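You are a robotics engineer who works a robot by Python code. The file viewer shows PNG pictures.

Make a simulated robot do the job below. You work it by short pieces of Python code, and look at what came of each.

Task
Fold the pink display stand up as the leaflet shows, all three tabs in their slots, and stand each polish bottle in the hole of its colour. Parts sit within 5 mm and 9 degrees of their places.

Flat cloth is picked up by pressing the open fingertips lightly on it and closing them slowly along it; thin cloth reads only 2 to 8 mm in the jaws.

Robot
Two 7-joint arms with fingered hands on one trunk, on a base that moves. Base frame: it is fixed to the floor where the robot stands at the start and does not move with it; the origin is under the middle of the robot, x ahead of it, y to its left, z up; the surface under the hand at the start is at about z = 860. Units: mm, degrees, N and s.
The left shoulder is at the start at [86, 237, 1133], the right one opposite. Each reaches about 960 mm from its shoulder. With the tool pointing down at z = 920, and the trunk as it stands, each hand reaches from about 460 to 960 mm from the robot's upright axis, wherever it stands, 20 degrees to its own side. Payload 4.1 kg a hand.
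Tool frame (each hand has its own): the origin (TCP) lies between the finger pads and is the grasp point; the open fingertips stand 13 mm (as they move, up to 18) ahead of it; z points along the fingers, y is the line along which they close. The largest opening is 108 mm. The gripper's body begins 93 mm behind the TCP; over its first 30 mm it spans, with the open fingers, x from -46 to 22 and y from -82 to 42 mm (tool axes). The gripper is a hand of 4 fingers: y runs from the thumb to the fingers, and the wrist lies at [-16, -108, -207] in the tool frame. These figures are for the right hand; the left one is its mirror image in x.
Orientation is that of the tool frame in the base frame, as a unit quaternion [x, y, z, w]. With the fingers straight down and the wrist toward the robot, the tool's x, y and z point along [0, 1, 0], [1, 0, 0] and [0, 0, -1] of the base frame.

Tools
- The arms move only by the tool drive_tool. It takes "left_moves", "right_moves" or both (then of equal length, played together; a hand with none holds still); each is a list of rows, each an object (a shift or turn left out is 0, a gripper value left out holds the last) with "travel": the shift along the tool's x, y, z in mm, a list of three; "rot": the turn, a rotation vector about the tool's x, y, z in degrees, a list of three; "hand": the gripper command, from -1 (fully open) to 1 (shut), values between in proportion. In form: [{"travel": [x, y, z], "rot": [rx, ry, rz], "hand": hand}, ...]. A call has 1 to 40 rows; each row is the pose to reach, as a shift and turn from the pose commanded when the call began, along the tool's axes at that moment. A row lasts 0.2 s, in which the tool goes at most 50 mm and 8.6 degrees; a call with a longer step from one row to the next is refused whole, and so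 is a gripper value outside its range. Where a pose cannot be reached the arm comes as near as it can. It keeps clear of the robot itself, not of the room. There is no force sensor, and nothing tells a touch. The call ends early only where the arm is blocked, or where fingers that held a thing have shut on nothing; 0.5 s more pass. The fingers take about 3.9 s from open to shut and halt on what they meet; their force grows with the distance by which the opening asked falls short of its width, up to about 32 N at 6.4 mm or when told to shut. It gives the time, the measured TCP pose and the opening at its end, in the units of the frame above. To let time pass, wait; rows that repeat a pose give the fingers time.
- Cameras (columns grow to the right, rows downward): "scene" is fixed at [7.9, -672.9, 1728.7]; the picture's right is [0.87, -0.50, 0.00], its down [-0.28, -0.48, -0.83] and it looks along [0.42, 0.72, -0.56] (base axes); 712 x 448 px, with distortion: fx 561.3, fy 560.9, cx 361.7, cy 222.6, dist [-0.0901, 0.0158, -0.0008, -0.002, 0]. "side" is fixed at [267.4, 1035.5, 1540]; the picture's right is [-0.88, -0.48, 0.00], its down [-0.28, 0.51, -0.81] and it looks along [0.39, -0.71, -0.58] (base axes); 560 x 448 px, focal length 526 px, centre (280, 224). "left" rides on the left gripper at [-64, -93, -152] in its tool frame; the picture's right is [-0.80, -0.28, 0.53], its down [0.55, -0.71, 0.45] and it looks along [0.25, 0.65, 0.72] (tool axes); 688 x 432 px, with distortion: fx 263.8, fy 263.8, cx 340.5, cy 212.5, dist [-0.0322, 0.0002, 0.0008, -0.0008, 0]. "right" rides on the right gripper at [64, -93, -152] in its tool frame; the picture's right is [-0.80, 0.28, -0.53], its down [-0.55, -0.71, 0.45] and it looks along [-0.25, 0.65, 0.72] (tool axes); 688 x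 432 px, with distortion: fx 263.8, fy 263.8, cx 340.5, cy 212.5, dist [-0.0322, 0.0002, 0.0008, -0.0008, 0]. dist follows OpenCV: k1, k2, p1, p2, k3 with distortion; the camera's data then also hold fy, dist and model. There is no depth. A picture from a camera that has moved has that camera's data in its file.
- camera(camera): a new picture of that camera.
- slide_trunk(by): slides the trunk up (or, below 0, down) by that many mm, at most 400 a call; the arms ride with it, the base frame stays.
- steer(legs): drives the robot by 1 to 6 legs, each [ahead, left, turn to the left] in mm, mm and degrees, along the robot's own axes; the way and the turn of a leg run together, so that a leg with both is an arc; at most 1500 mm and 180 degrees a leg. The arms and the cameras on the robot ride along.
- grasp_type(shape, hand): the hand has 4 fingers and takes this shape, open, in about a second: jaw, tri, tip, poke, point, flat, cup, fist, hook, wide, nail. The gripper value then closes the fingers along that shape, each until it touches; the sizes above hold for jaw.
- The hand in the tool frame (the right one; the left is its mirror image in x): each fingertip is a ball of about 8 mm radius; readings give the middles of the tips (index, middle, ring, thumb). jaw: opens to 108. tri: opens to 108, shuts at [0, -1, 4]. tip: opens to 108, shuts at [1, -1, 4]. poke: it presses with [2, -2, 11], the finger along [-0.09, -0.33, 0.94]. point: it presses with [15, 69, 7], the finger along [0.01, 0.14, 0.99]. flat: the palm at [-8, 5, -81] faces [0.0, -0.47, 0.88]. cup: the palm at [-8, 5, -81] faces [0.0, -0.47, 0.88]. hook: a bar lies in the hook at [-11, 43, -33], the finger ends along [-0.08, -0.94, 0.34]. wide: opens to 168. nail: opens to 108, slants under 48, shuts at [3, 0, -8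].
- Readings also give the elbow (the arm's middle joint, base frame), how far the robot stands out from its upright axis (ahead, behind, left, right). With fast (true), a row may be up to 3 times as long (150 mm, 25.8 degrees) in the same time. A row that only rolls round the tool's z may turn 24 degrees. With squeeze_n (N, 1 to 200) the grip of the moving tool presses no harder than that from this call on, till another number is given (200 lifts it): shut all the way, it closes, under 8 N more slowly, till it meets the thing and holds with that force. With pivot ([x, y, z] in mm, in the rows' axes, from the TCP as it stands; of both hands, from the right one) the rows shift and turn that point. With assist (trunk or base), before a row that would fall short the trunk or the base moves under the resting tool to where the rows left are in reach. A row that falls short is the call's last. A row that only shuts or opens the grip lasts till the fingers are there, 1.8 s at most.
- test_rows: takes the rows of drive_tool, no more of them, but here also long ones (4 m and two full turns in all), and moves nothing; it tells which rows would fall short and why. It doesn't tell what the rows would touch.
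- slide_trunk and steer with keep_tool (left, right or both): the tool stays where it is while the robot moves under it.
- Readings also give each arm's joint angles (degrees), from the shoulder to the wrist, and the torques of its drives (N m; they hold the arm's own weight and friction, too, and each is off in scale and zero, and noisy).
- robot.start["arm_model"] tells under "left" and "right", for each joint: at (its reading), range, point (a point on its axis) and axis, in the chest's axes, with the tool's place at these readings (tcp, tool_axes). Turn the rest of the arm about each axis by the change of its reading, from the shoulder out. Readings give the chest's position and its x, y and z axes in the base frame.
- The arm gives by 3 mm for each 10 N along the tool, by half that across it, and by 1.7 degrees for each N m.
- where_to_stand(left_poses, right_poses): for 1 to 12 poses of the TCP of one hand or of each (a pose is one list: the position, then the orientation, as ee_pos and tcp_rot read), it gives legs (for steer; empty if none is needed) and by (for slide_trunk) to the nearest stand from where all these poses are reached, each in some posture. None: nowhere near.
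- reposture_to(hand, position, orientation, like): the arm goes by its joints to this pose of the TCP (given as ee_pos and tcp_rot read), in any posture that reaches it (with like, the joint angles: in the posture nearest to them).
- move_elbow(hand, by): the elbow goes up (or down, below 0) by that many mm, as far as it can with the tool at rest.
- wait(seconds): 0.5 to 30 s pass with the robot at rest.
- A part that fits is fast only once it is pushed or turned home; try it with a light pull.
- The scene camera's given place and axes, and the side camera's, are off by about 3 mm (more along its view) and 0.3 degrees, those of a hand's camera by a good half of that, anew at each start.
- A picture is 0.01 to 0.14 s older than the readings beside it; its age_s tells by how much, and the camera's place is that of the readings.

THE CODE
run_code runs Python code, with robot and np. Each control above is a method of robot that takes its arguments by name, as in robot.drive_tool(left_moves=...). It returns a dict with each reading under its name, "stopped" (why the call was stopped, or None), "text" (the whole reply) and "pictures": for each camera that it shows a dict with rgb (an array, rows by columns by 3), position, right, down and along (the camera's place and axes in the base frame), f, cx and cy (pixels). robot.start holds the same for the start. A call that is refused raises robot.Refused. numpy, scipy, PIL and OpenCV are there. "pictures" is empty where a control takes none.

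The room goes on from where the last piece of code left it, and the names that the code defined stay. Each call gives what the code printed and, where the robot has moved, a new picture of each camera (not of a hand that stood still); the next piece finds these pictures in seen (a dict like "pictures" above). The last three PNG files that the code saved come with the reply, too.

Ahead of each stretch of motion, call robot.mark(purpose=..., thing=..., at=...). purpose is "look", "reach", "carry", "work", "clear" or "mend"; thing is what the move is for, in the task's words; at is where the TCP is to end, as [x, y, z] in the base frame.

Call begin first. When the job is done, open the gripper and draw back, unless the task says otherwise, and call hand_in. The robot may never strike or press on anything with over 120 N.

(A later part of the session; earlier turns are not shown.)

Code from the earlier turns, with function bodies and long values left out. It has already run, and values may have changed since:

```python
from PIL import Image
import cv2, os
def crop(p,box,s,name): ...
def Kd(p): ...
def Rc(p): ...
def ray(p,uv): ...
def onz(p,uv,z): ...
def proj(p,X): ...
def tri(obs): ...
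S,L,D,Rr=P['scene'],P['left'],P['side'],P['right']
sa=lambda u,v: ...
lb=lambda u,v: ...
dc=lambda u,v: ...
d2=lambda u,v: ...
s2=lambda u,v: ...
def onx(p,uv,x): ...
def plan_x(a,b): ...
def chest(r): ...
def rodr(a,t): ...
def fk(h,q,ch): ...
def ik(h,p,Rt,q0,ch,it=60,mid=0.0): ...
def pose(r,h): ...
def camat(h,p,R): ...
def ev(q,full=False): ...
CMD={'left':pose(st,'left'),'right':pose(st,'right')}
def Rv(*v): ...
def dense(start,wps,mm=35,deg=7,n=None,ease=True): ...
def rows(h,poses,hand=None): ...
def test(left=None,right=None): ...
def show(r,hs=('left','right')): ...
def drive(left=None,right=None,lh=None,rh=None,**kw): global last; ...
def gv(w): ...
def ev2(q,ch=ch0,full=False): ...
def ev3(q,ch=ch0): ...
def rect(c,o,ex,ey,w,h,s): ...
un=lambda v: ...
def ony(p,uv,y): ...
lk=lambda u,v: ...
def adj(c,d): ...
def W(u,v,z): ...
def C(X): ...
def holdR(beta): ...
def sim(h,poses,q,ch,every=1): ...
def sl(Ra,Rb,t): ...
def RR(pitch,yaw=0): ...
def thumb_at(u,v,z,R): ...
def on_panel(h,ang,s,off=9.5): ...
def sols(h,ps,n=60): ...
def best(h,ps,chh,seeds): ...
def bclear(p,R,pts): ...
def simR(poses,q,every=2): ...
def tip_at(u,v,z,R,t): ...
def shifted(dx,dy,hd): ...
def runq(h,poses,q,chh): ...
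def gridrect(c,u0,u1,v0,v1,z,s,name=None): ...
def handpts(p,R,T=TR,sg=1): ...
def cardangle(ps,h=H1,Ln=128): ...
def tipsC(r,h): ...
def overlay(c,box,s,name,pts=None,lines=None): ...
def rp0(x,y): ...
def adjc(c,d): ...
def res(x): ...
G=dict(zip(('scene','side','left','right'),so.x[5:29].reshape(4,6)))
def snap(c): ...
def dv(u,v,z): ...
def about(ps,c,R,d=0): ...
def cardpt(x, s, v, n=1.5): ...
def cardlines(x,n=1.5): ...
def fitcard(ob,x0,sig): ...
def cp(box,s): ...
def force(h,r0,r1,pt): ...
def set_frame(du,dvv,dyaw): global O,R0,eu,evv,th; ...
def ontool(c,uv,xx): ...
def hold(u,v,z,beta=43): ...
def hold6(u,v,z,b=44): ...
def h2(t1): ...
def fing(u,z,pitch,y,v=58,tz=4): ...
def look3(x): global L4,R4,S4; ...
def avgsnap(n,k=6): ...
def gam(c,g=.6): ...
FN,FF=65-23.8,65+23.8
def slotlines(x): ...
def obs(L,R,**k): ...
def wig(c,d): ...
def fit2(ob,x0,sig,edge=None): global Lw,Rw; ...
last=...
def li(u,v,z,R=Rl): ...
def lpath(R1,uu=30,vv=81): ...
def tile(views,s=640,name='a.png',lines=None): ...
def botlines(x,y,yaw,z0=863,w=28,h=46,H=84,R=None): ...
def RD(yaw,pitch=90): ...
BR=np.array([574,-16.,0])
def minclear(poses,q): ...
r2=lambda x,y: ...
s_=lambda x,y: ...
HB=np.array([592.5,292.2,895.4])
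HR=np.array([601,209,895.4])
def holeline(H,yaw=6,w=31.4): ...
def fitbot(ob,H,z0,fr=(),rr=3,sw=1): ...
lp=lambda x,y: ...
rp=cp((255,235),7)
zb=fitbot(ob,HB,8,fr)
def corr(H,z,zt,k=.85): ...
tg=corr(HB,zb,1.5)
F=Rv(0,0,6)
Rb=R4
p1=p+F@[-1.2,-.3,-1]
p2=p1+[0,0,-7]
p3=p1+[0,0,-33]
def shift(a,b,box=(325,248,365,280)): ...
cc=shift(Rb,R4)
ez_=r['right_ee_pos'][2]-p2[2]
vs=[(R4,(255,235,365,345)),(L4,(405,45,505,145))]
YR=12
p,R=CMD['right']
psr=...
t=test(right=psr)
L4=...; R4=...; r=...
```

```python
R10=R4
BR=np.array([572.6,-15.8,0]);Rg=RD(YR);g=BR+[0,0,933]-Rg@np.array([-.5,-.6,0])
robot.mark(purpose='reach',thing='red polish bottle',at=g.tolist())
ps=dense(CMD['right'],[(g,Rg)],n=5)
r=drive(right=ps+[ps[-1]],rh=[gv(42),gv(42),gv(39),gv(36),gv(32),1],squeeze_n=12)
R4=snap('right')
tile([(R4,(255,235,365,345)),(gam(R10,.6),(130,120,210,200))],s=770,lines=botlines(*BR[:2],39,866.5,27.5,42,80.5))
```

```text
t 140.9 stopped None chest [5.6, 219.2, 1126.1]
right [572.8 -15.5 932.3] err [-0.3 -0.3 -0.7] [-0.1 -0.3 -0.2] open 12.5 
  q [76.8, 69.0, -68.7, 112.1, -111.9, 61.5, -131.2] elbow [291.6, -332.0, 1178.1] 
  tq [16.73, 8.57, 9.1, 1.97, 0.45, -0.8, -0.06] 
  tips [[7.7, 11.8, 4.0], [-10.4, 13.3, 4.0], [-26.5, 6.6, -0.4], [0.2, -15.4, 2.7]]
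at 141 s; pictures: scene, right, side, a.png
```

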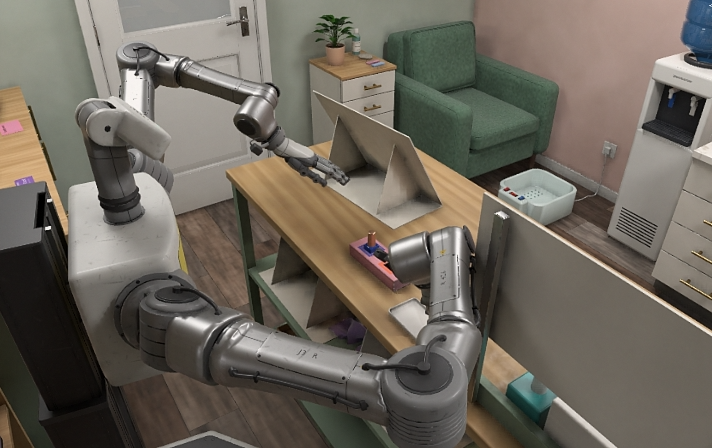

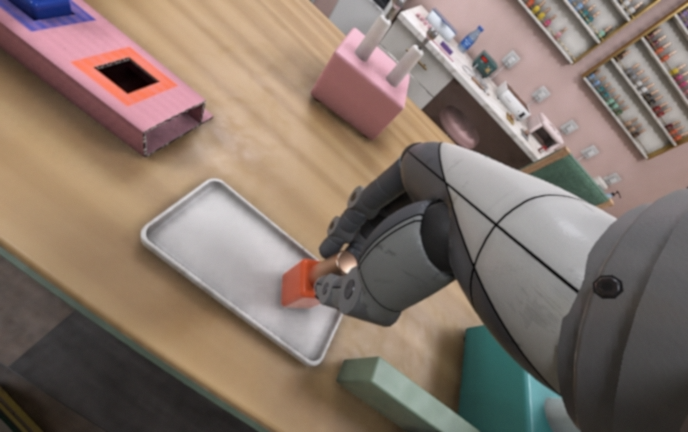

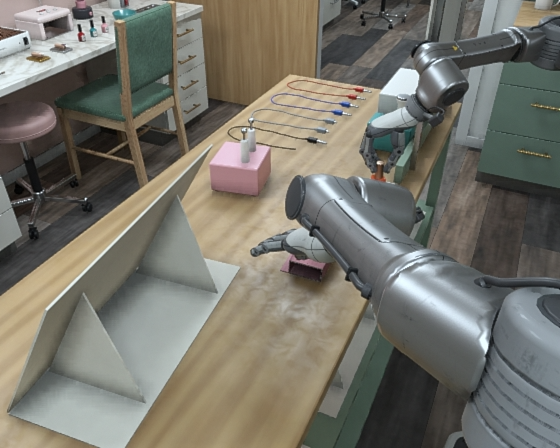

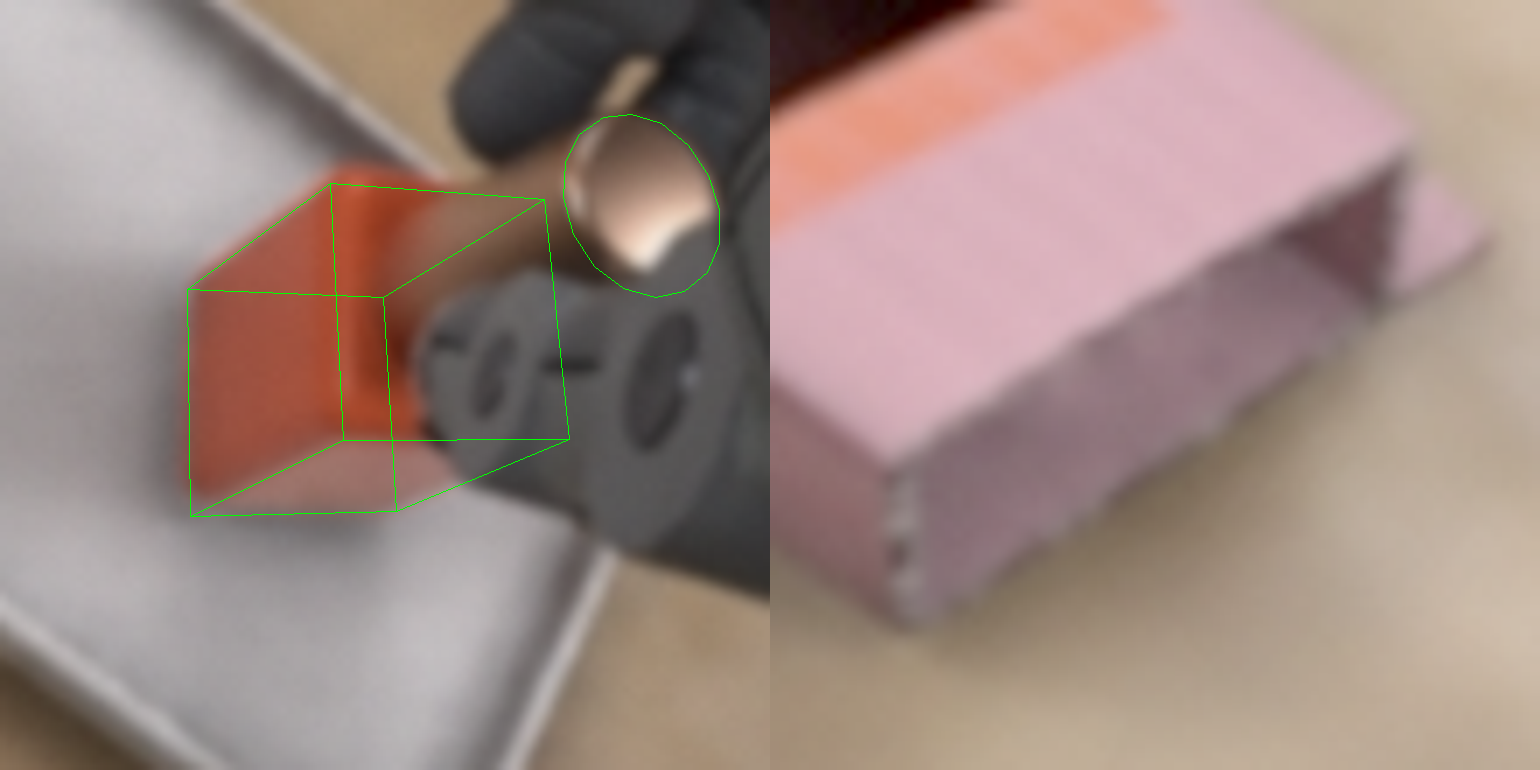

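```python
HR=np.array([601.5,208.3,895.4])
Rp=RD(YR-31.5);p0=CMD['right'][0]
tg=HR+[0,0,6]-Rp@np.array([-.5,-.6,66.5])
ps=dense(CMD['right'],[(p0+[0,2,22],Rg),(p0+[3,45,48],RD(YR-6)),(tg+[-5,-55,14],RD(YR-26)),(tg,Rp)],mm=22)
print(minclear(ps,np.array(last['right_joint angles']))[0]);t=test(right=ps)
if t['text'].startswith('every'):
    robot.mark(purpose='carry',thing='red polish bottle',at=tg.tolist())
    r=drive(right=ps)
    R4=snap('right');L4=avgsnap('left')
    BL=botlines(*HR[:2],6,HR[2]+6,27.5,42,80.5)+holeline(HR)
    vs=[(R4,(255,235,365,345)),(L4,(430,0,530,100))]
    tile(vs,s=770,lines=BL);tile([(gam(c,.9),b) for c,b in vs[:2]],s=770,name='b.png')
```

```text
[43, 45, 53, 52, 49, 44, 33, 32, 29, 30, 25, 27, 29, 28]
every row is in reach
right fingertips at the last pose, as now bent (base frame): [[617.0, 212.0, 964.0], [612.0, 195.0, 964.0], [601.0, 181.0, 968.0], [588.0, 214.0, 965.0]]
t 144.2 stopped None chest [5.1, 220.3, 1124.8]
right [602.4 209.  968.8] err [0.2 0.4 0.9] [ 0.2 -0.1 -0. ] open 12.1 
  q [94.6, 29.7, -71.7, 94.1, -119.0, 95.4, -85.2] elbow [441.5, -99.2, 1199.7] 
  tq [19.78, 8.96, 9.29, 1.66, -0.08, -0.31, -0.11] 
  tips [[9.0, 10.4, 4.2], [-10.4, 13.3, 4.0], [-26.5, 6.6, -0.4], [0.2, -15.4, 2.7]]
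at 144 s; pictures: scene, right, side, a.png, b.png
```

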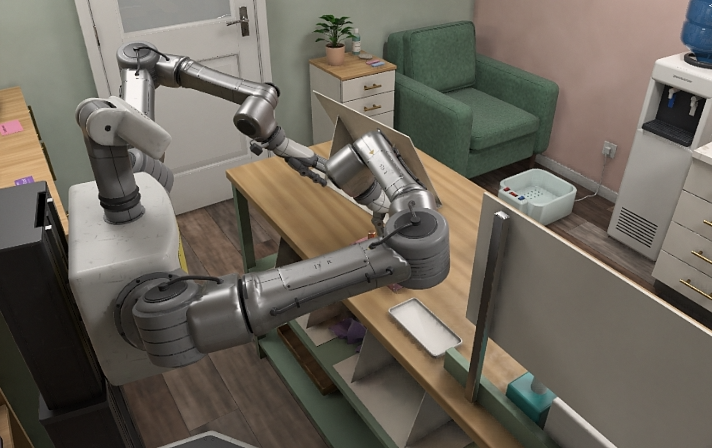

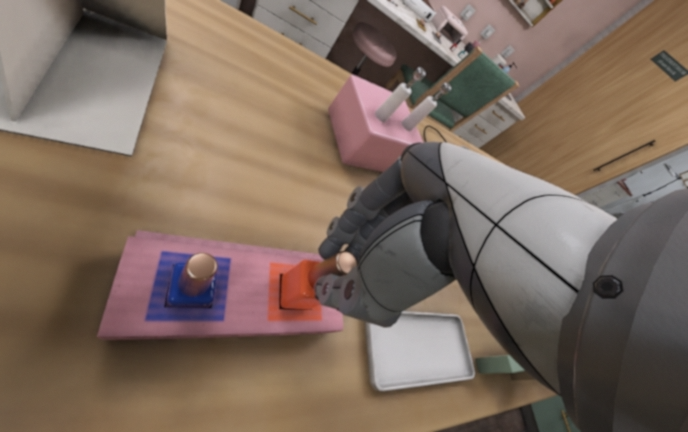

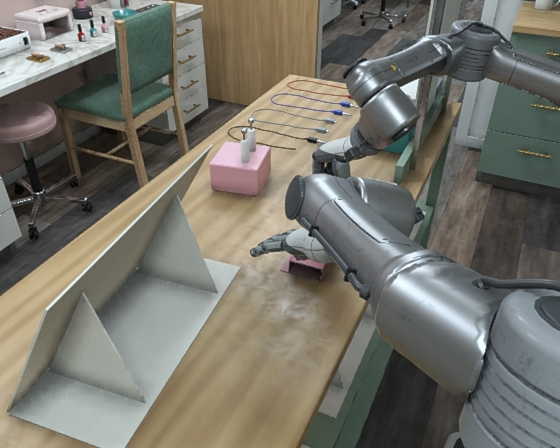

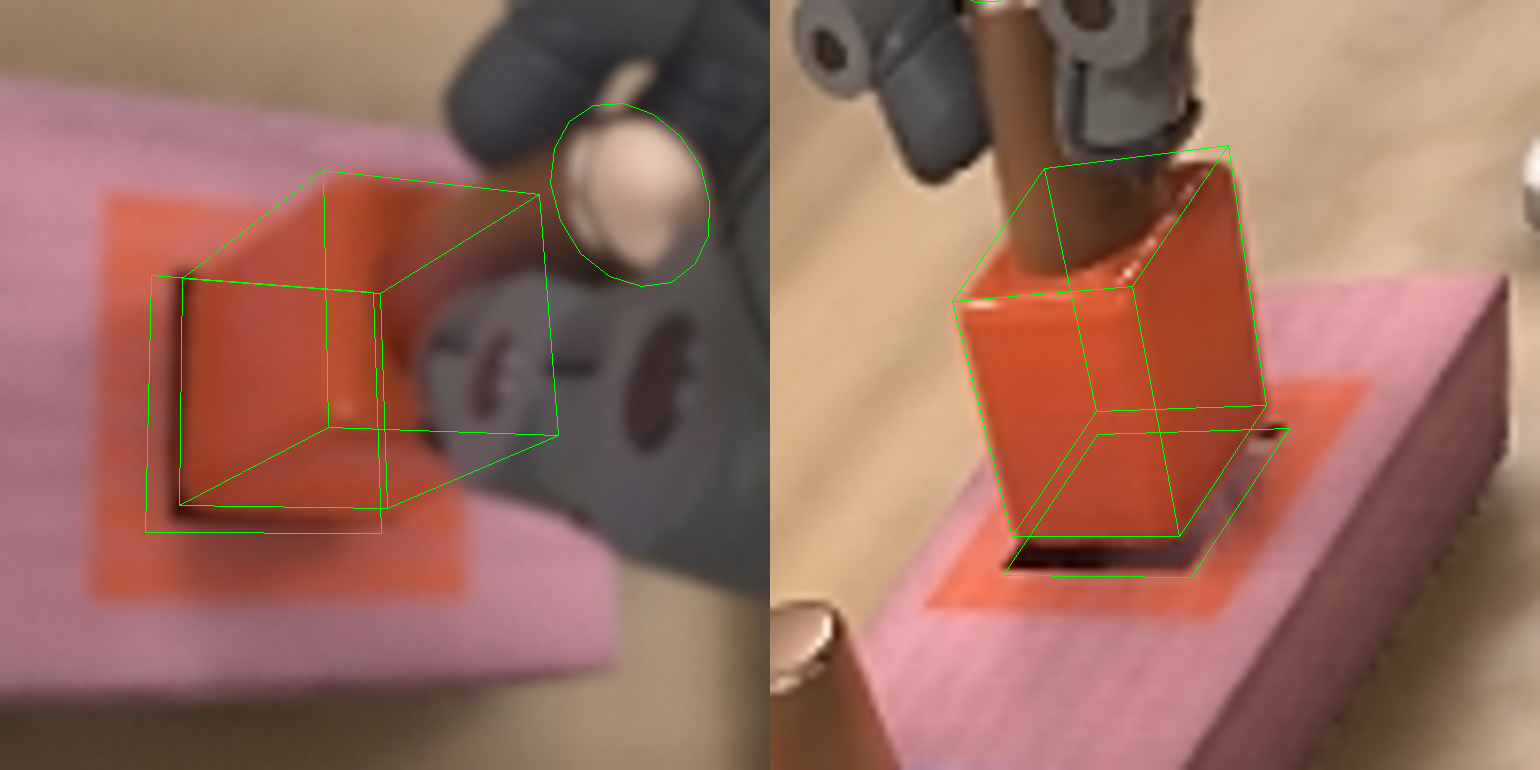

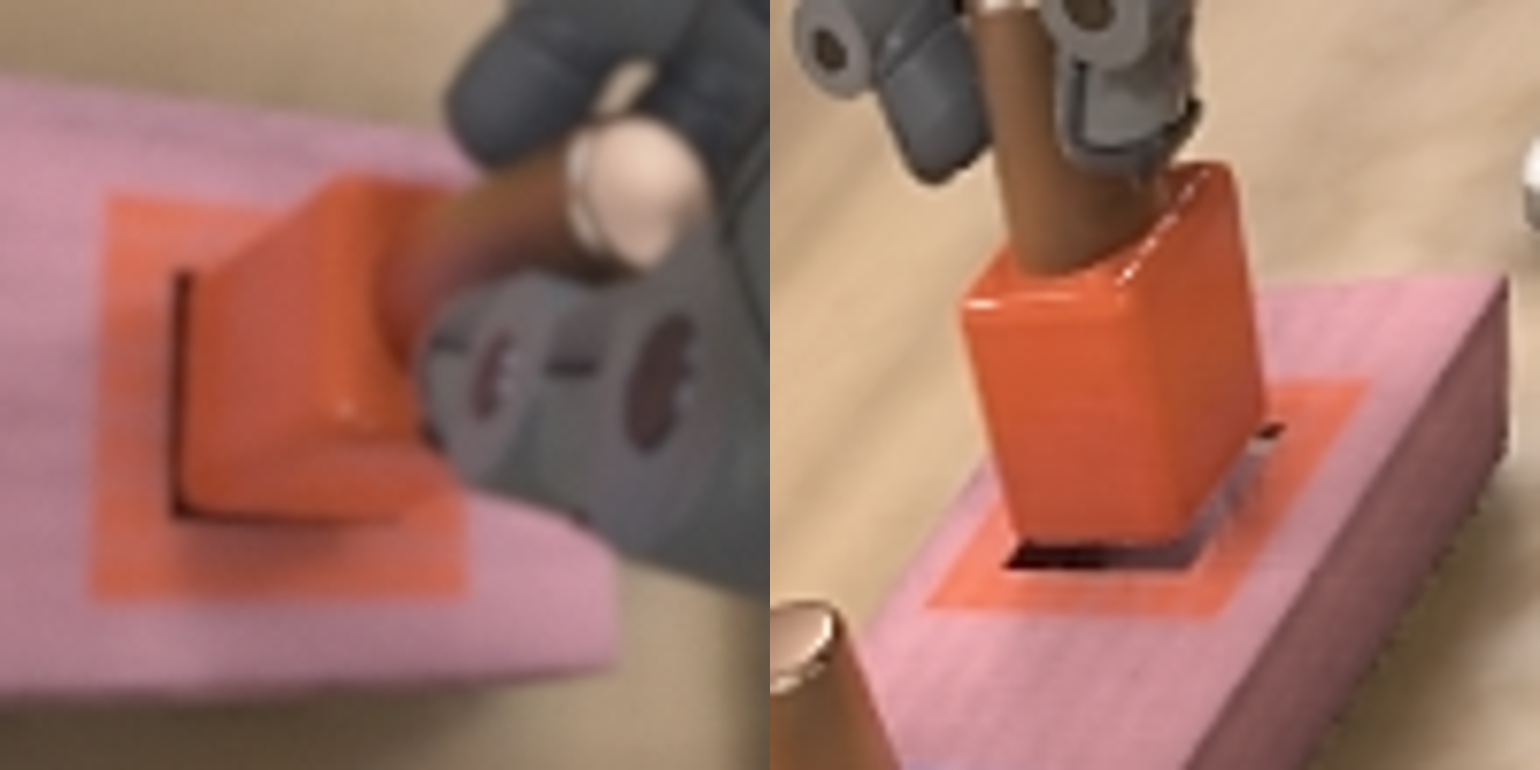

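```python
lp=lambda x,y:cp((430,0),7.7)(x-770,y)
ob=[(L4,n,lp(*p)) for n,P in dict(bL=[(1035,542),(1165,542)],bN=[(1195,520),(1255,430)],vFL=[(963,330),(1010,520)],vNR=[(1233,185),(1266,395)],tF=[(972,290),(1000,252)]).items() for p in P]
ob+=[(R4,n,rp(*p)) for n,P in dict(bL=[(190,300),(186,485)],bN=[(215,511),(370,516)],tF=[(365,175),(450,186)],vFL=[(240,246),(320,187)],vNR=[(420,505),(465,487)]).items() for p in P]
fr=[(L4,(1,1),lp(921,609)),(L4,(-1,1),lp(1216,620)),(L4,(-1,-1),lp(1375,376)),(R4,(1,1),rp(105,189)),(R4,(-1,1),rp(86,604)),(R4,(-1,-1),rp(470,595))]
zb=fitbot(ob,HR,6,fr)
```

```text
[-1.8, 1.8, 4.8, 1.5, 1.2, -0.9, 28.9, 42.3, 0.1, 0.0, -0.1, 0.5, 0.4, 0.1] 
sd [0.4 0.6 0.7 1.2 0.8 0.9 0.2 0.5] res [0.5, 0.6, 0.5, -0.6, -0.6, 0.1, -0.4, -0.1, -0.3, -0.2, 0.0, -0.1, -0.3, -0.3, 0.5, 0.6, 0.2, -0.3, 0.5, 0.9, 0.4, 0.7, 0.4, 0.1, -0.4, 1.2, 0.2, 0.7, 1.1, -0.7, -0.8, 0.1, -1.2, 1.4, 0.3, 0.2, 0.1, -0.2, 1.4, 0.9, 0.2]
at 144 s; pictures: none, as the robot has not moved
```

```python
z2=zb.copy();z2[:2]=[-1.5,1.7]
tg=corr(HR,z2,1.0,k=.6)
robot.mark(purpose='carry',thing='red polish bottle',at=tg[0].tolist())
r=drive(right=dense(CMD['right'],[tg],n=2))
R4=snap('right');L4=avgsnap('left')
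tile([(R4,(255,235,365,345)),(L4,(430,0,530,100))],s=770,name='b.png')
```

```text
t 145.1 stopped None chest [5.2, 220.2, 1124.8]
right [604.5 207.6 963.8] err [ 1.5 -0.4 -0.3] [ 0.  -0.  -0.2] open 11.4 
  q [94.7, 29.4, -72.4, 94.4, -120.0, 95.5, -85.1] elbow [441.9, -100.4, 1201.5] 
  tq [21.05, 9.13, 9.12, 2.06, -0.02, -0.21, -0.06] 
  tips [[9.0, 10.4, 4.2], [-10.4, 13.3, 4.0], [-26.5, 6.6, -0.4], [0.2, -15.4, 2.7]]
at 145 s; pictures: scene, right, side, b.png
```

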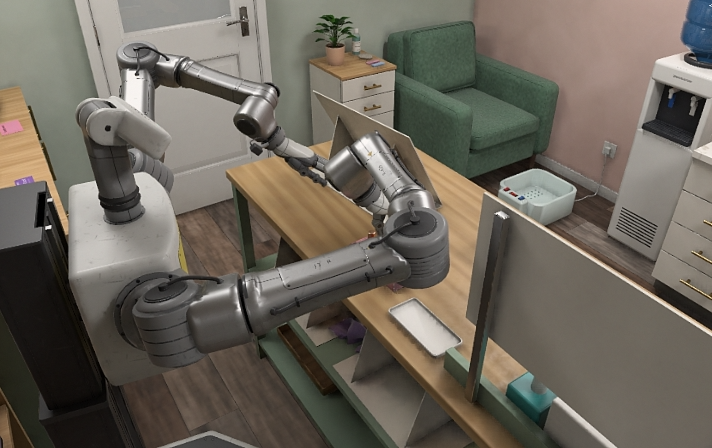

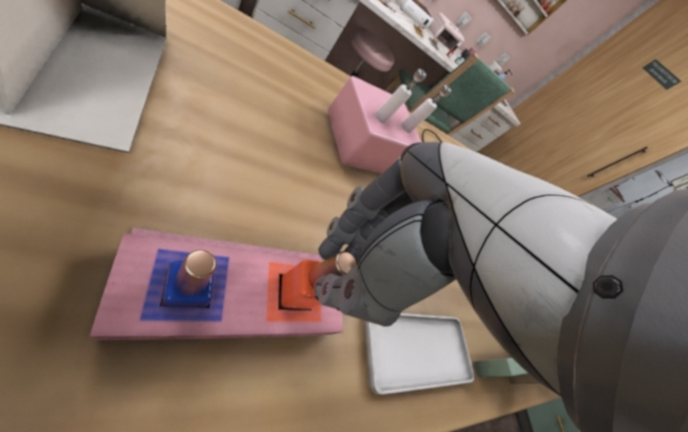

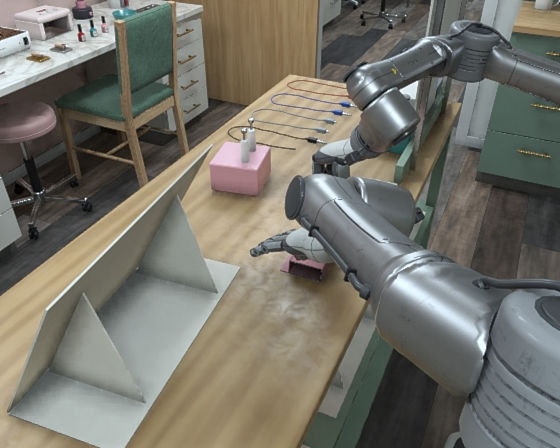

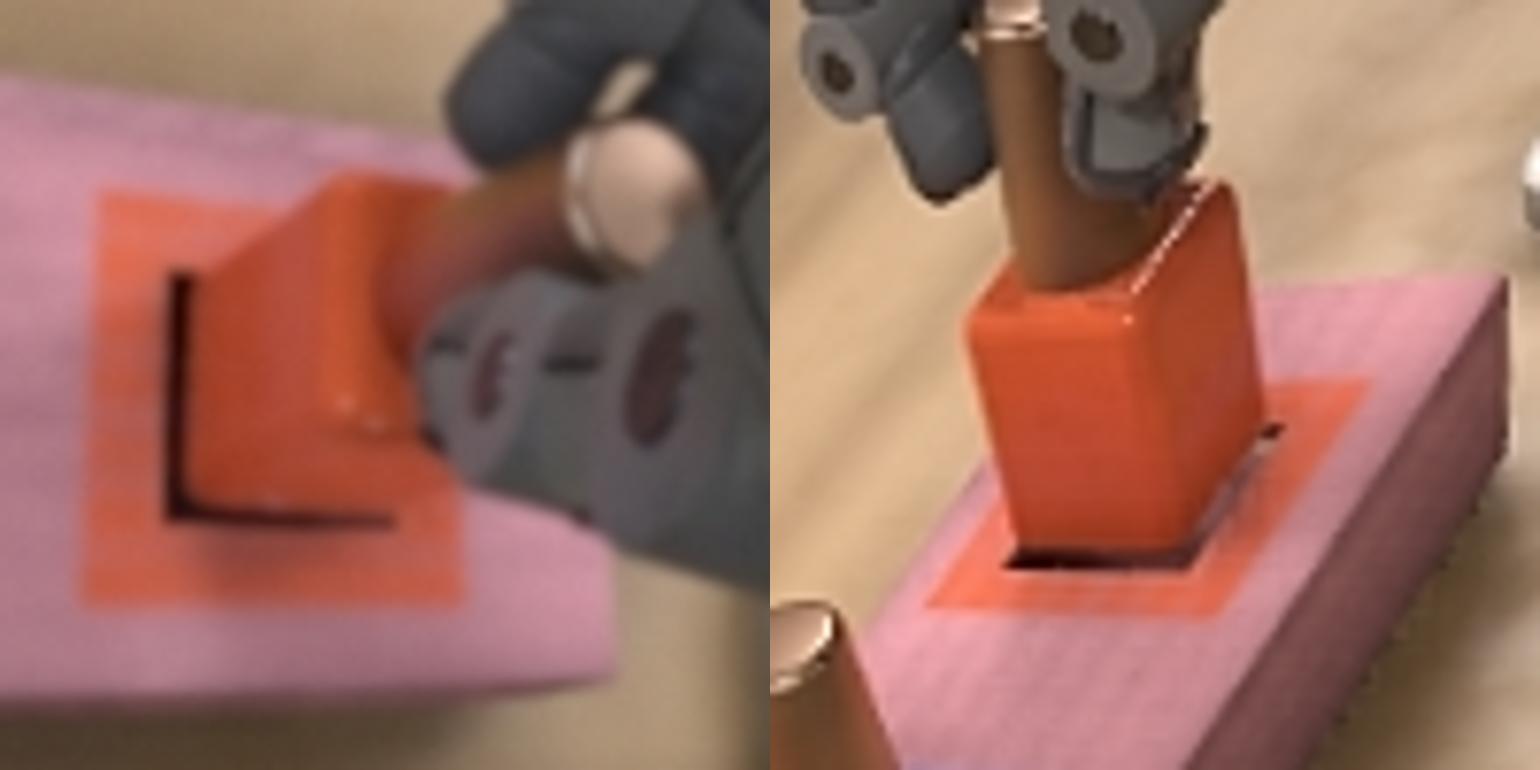

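```python
p,R=CMD['right'];Rb=R4
p1=p+F@[.4,0,-1.5];p2=p1+[0,0,-6.5];p3=p1+[0,0,-32]
robot.mark(purpose='carry',thing='red polish bottle',at=p3.tolist())
r=drive(right=[(p1,R),(p1+[0,0,-3],R),(p2,R)])
R4=snap('right')
cc=shift(Rb,R4);ez_=r['right_ee_pos'][2]-p2[2];print(cc,ez_)
if cc>.95 and ez_<1.0: r=drive(right=dense(CMD['right'],[(p3,R)],n=5))
R4=snap('right');L4=snap('left')
tile([(R4,(255,235,365,345)),(L4,(430,0,530,100))],s=770,lines=botlines(*HR[:2],6,863.3,27.5,42,80.5)+holeline(HR))
```

```text
t 146.2 stopped None chest [5.2, 220.2, 1124.8]
right [603.9 207.4 957.3] err [ 0.5 -0.7  1.2] [-0.1 -0.1 -0.2] open 11.3 
  q [94.2, 29.0, -72.9, 94.3, -120.5, 95.1, -84.8] elbow [439.8, -99.1, 1199.0] 
  tq [19.78, 8.15, 9.22, 1.58, 0.03, -0.22, -0.07] 
  tips [[9.0, 10.4, 4.2], [-10.0, 12.8, 5.0], [-26.5, 6.6, -0.4], [0.2, -15.4, 2.7]]
0.9879598952174093 1.1701037196593234
at 146 s; pictures: scene, right, side, a.png
```

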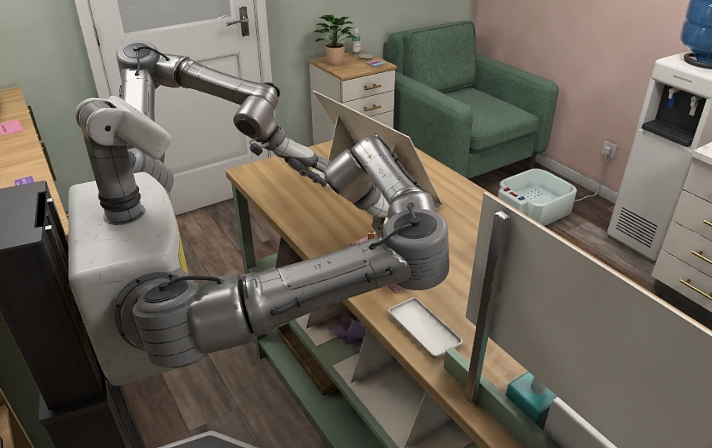

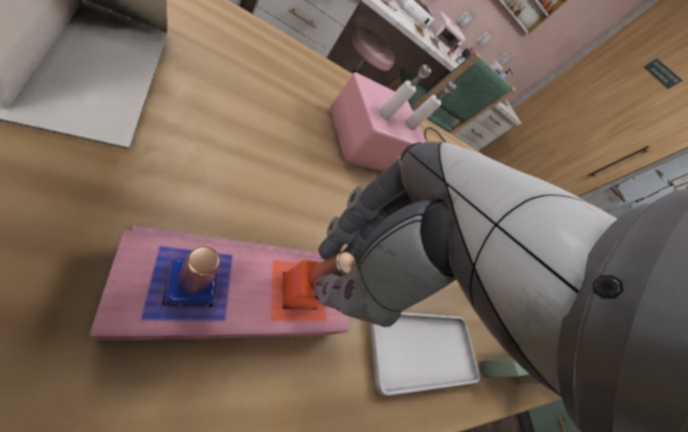

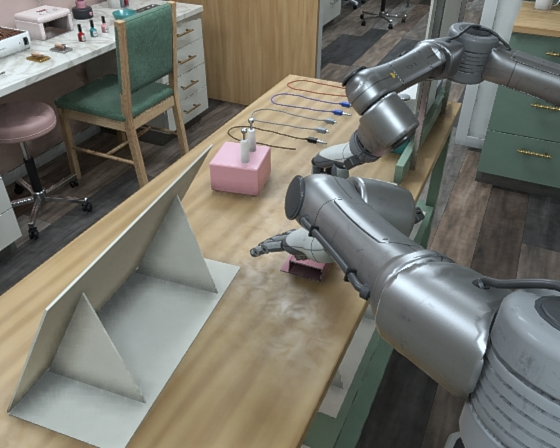

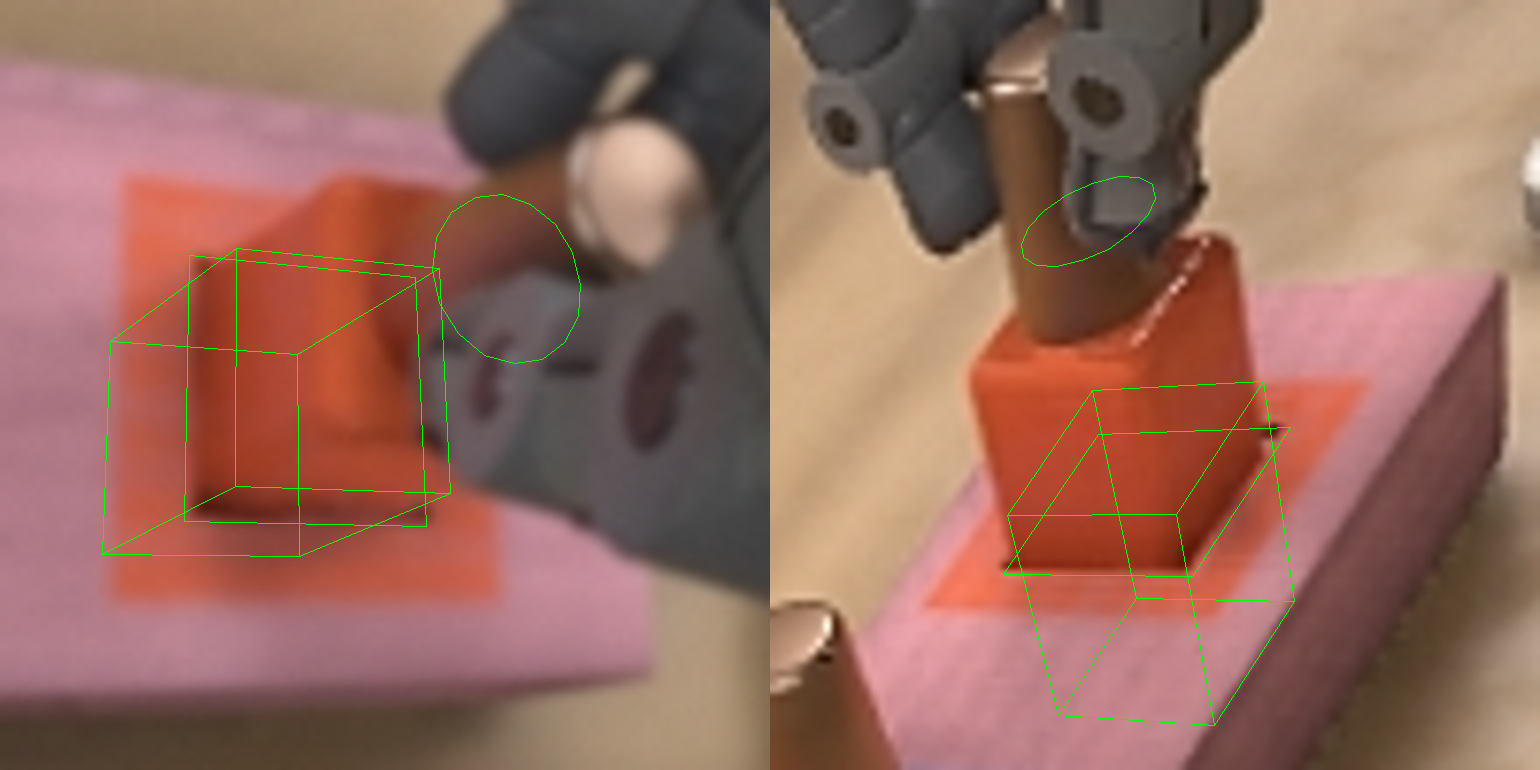

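```python
robot.mark(purpose='carry',thing='red polish bottle',at=p3.tolist())
r=drive(right=dense(CMD['right'],[(p3,R)],n=5))
R4=snap('right');L4=snap('left');print(shift(Rb,R4))
tile([(R4,(255,235,365,345)),(L4,(430,0,530,100))],s=770,lines=botlines(*HR[:2],6,863.3,27.5,42,80.5)+holeline(HR))
```

```text
t 147.7 stopped None chest [4.8, 220.4, 1124.9]
right [604.8 208.7 932.3] err [1.4 0.6 1.7] [-0.1 -0.1 -0.2] open 12.3 
  q [92.5, 28.3, -74.5, 94.6, -122.4, 93.8, -83.4] elbow [441.3, -98.5, 1182.5] 
  tq [18.55, 7.37, 7.28, 1.89, 0.35, -0.05, -0.19] 
  tips [[9.0, 10.4, 4.2], [-9.6, 13.0, 4.7], [-26.5, 6.6, -0.4], [0.2, -15.4, 2.7]]
0.9683761646757074
at 148 s; pictures: scene, right, side, a.png
```

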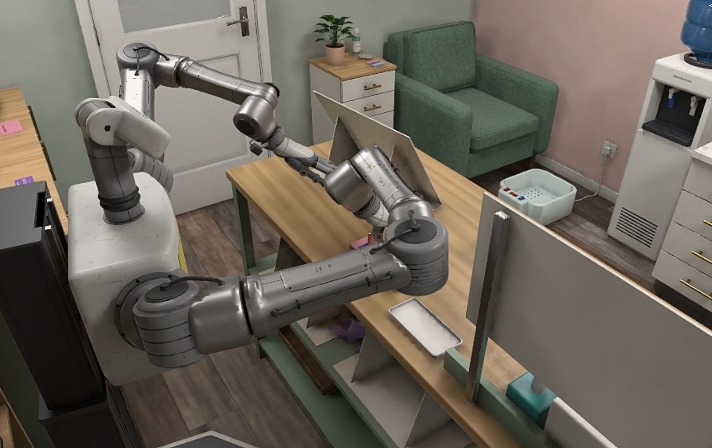

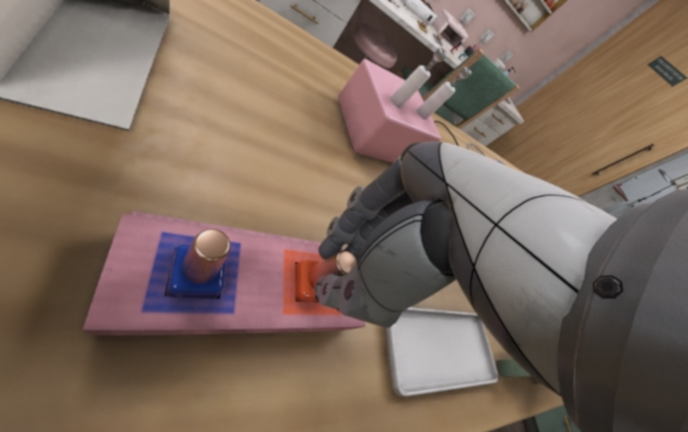

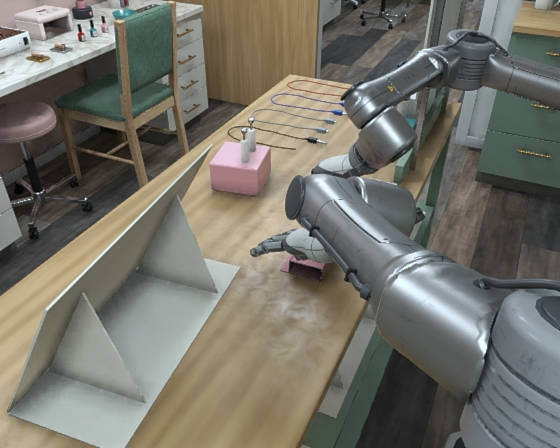

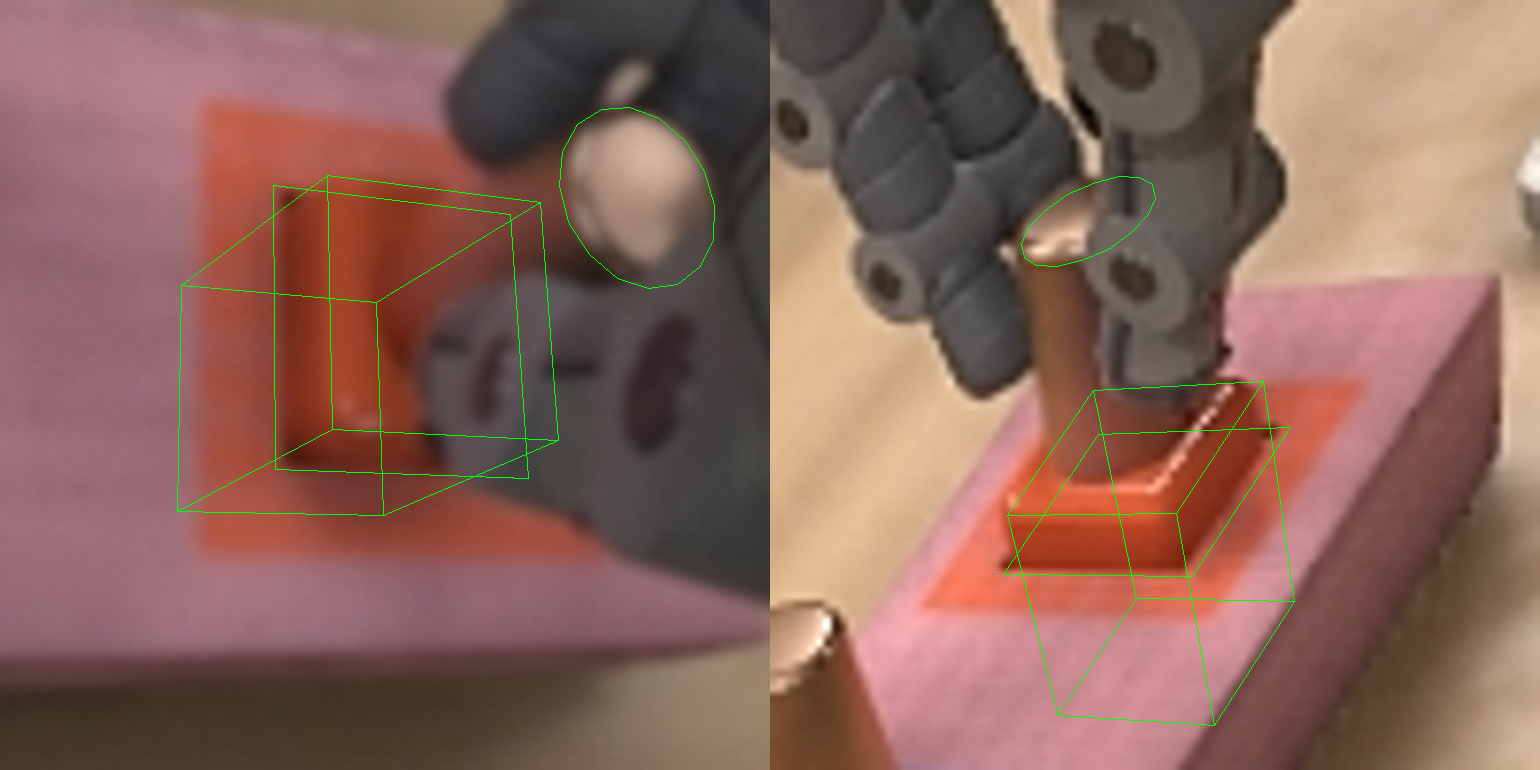

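```python
p,R=CMD['right'];fin=np.array([510,95,1030.])
robot.mark(purpose='clear',thing='red polish bottle',at=fin.tolist())
r=drive(right=[(p+[0,0,1.2],R)]*2,rh=[1,gv(44)])
p,R=CMD['right']
psr=dense(CMD['right'],[(p+[0,0,30],R),(p+[-15,-12,62],RD(-17)),(fin,RD(0))],mm=28)
print(minclear(psr,np.array(last['right_joint angles']))[0])
t=test(right=psr)
if t['text'].startswith('every') and r['right_opening']>32:
    r=drive(right=psr,rh=[-1]*len(psr))
    R4=snap('right');L4=avgsnap('left');S4=avgsnap('scene');D4=snap('side')
    crop(gam(L4,.75),(385,10,545,180),6,'b.png');crop(S4,(335,220,430,305),11,'a.png')
```

```text
t 149.4 stopped None chest [5.1, 220.3, 1124.8]
right [604.8 207.9 931.3] err [ 1.4 -0.2 -0.5] [-0.1  0.  -0.2] open 43.3 
  q [92.5, 28.3, -74.5, 94.4, -122.3, 93.8, -83.6] elbow [441.3, -98.5, 1182.5] 
  tq [20.21, 8.11, 8.73, 1.64, 0.06, -0.16, 0.0] 
  tips [[8.3, 29.1, 4.7], [-10.3, 28.1, 4.1], [-26.9, 30.2, -0.4], [-2.7, -31.0, 3.0]]
[27, 28, 30, 30, 28, 32, 45, 56, 59, 64]
every row is in reach
right fingertips at the last pose, as now bent (base frame): [[540.0, 104.0, 1026.0], [540.0, 85.0, 1026.0], [541.0, 68.0, 1030.0], [480.0, 92.0, 1027.0]]
t 151.8 stopped None chest [5.5, 219.7, 1124.2]
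right [ 510.    95.2 1029.6] err [ 0.   0.2 -0.4] [-0.2 -0.2  0. ] open 105.6 
  q [93.0, 55.6, -64.6, 120.6, -109.0, 87.9, -100.8] elbow [360.8, -249.2, 1239.2] 
  tq [16.76, 6.76, 8.07, -0.2, 0.12, -0.36, -0.02] 
  tips [[9.2, 58.5, 4.7], [-10.2, 61.5, 4.1], [-28.2, 61.7, 0.3], [-7.3, -60.7, 1.7]]
at 152 s; pictures: scene, right, side, b.png, a.png
```

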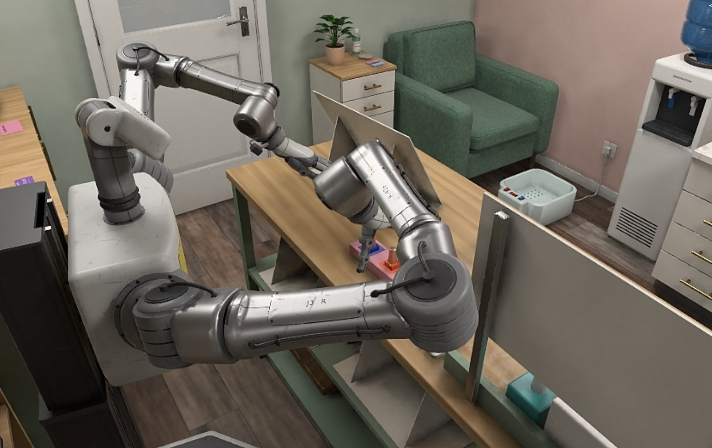

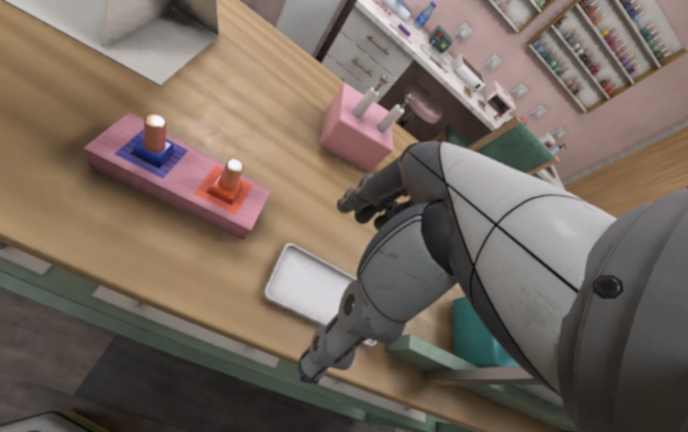

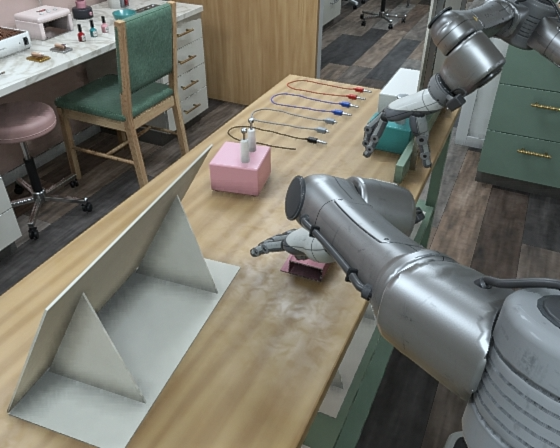

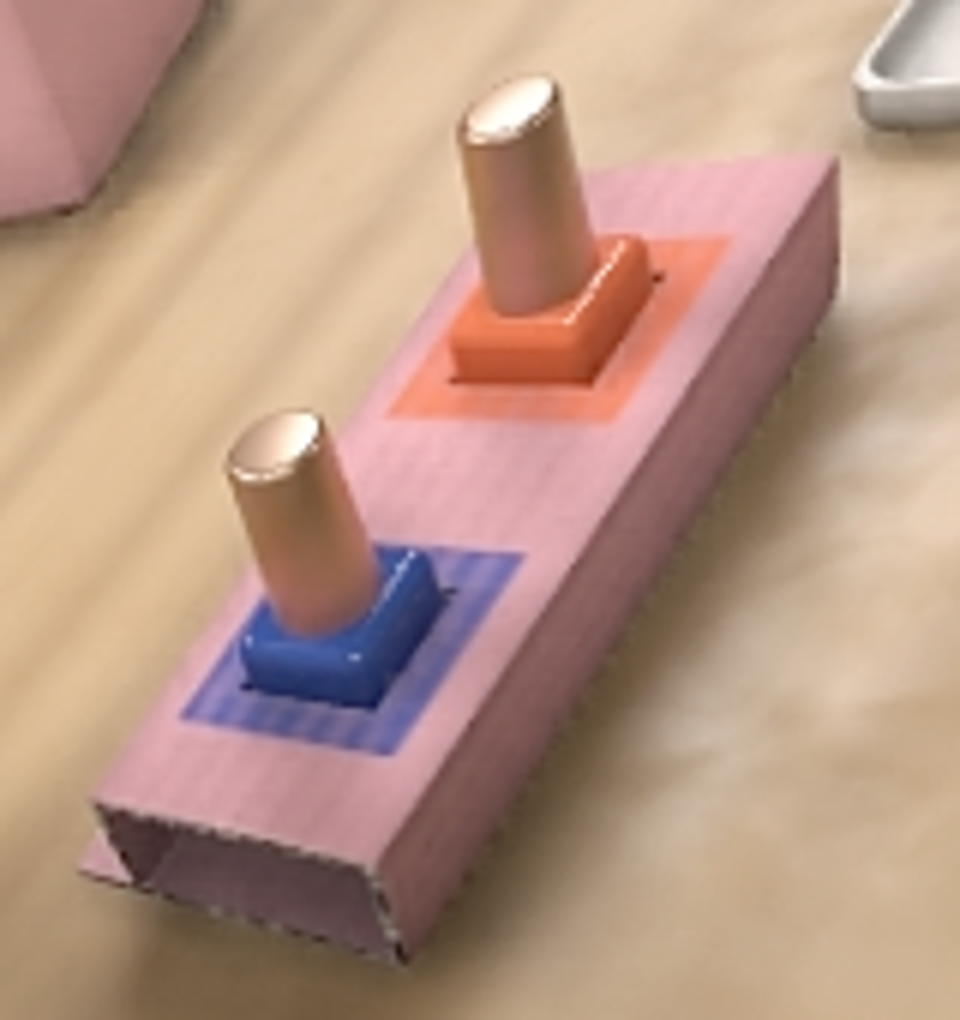

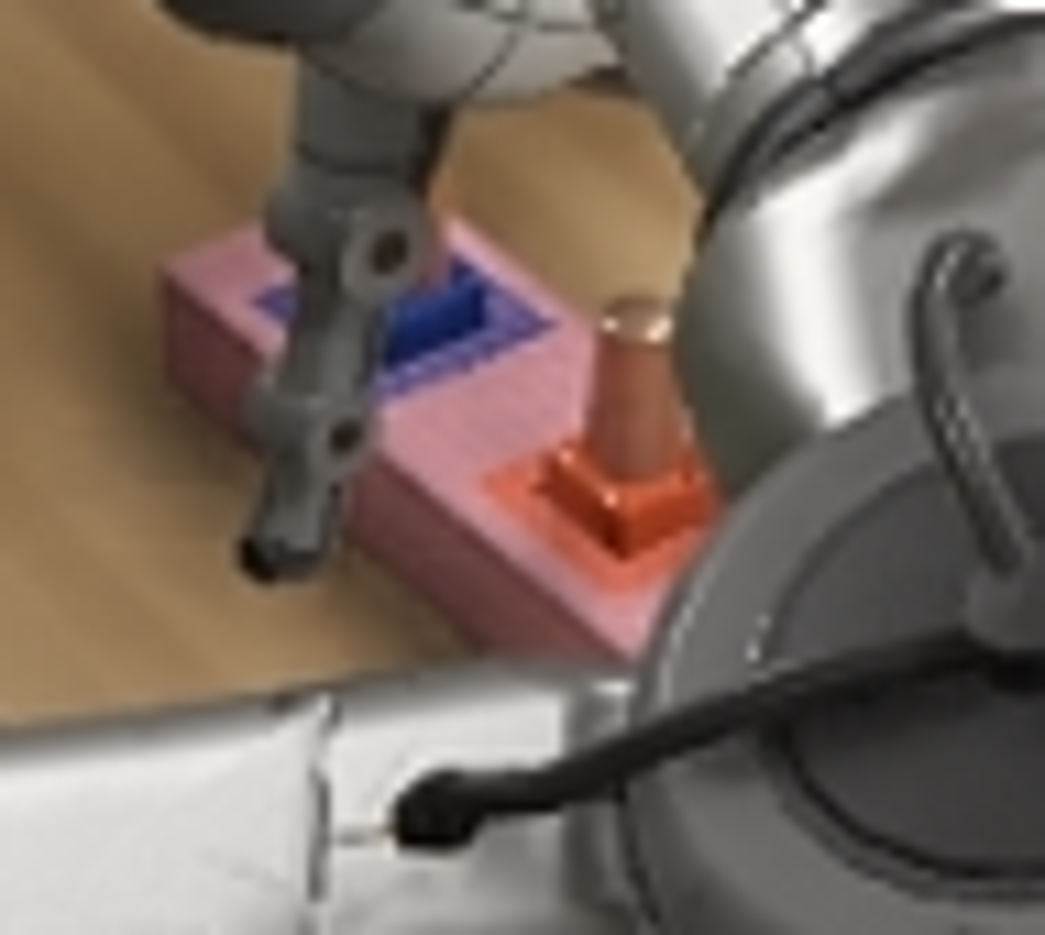

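```python
f_=cp((385,10),6)
KP=[((FF,65.8,-1.5),(177,719)),((FN,65.8,-1.5),(392,757)),((FN,18.2,-1.5),(527,553)),((FF,-18.2,-1.5),(385,416)),((FN,-18.2,-1.5),(612,424)),((FN,-65.8,-1.5),(735,235)),((32.01,-90,-1.5),(832,155)),((32.01,90,-1.5),(370,866)),((98.3,90,-1.5),(93,799)),((.01,90,-1.5),(412,963)),((-84.5,90,1.5),(78,868)),((128,90,0),(136,886)),((.01,-90,-1.5),(840,290))]
xf=fitcard([(L4,k,f_(*p)) for k,p in KP],[15,0,0,0,0,2.6,90,90,90],np.array([5,5,.5,.2,.2,2,15,15,15]))
x1=xf.copy();x1[:6]=0;print('tab',cardpt(x1,131,0,0))
print('caps',tri([(L4,f_(276,445)),(R4,np.array([155,120.5]))]),tri([(L4,f_(509,109)),(R4,np.array([234,164.5]))]))
print('holes',W(*cardpt(xf,65,42,-1.5)),W(*cardpt(xf,65,-42,-1.5)),'base far corners',W(*cardpt(xf,-84.5,90)),W(*cardpt(xf,-84.5,-90)))
Image.fromarray(np.vstack([np.hstack([S['rgb'],D['rgb']]),np.hstack([S4['rgb'],D4['rgb']])])).save('a.png')
Sc=adjc(S,G['scene'])
overlay(Sc,(280,215,450,335),6,'b.png',None,[[cardpt(xf,s,v) for s,v in[(0,90),(-84.5,90),(-84.5,-90),(0,-90),(0,90)]]])
```

```text
[15.6, -0.5, -0.2, -0.0, 0.0, 2.8, 87.5, 92.8, 87.5] res [1.6, -0.4, 0.2, -0.7, -1.2, 1.1, 1.2, -0.5, 0.1, -1.1, -1.1, 0.8, 0.3, -1.0, 0.1, -0.2, -0.7, 0.2, 0.0, 0.7, -0.7, 0.4, -0.0, 0.1, 0.2, 0.6]
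tab [66.2  0.  -2.5]
caps (array([594.1, 290.5, 944.4]), [0.3, 0.3]) (array([602.2, 208.8, 945. ]), [0.2, 0.2])
holes [594.6 290.6 894.9] [603.6 207.1 895. ] base far corners [642.  344.  863.1] [661.4 165.1 863.2]
at 152 s; pictures: a.png, b.png
```

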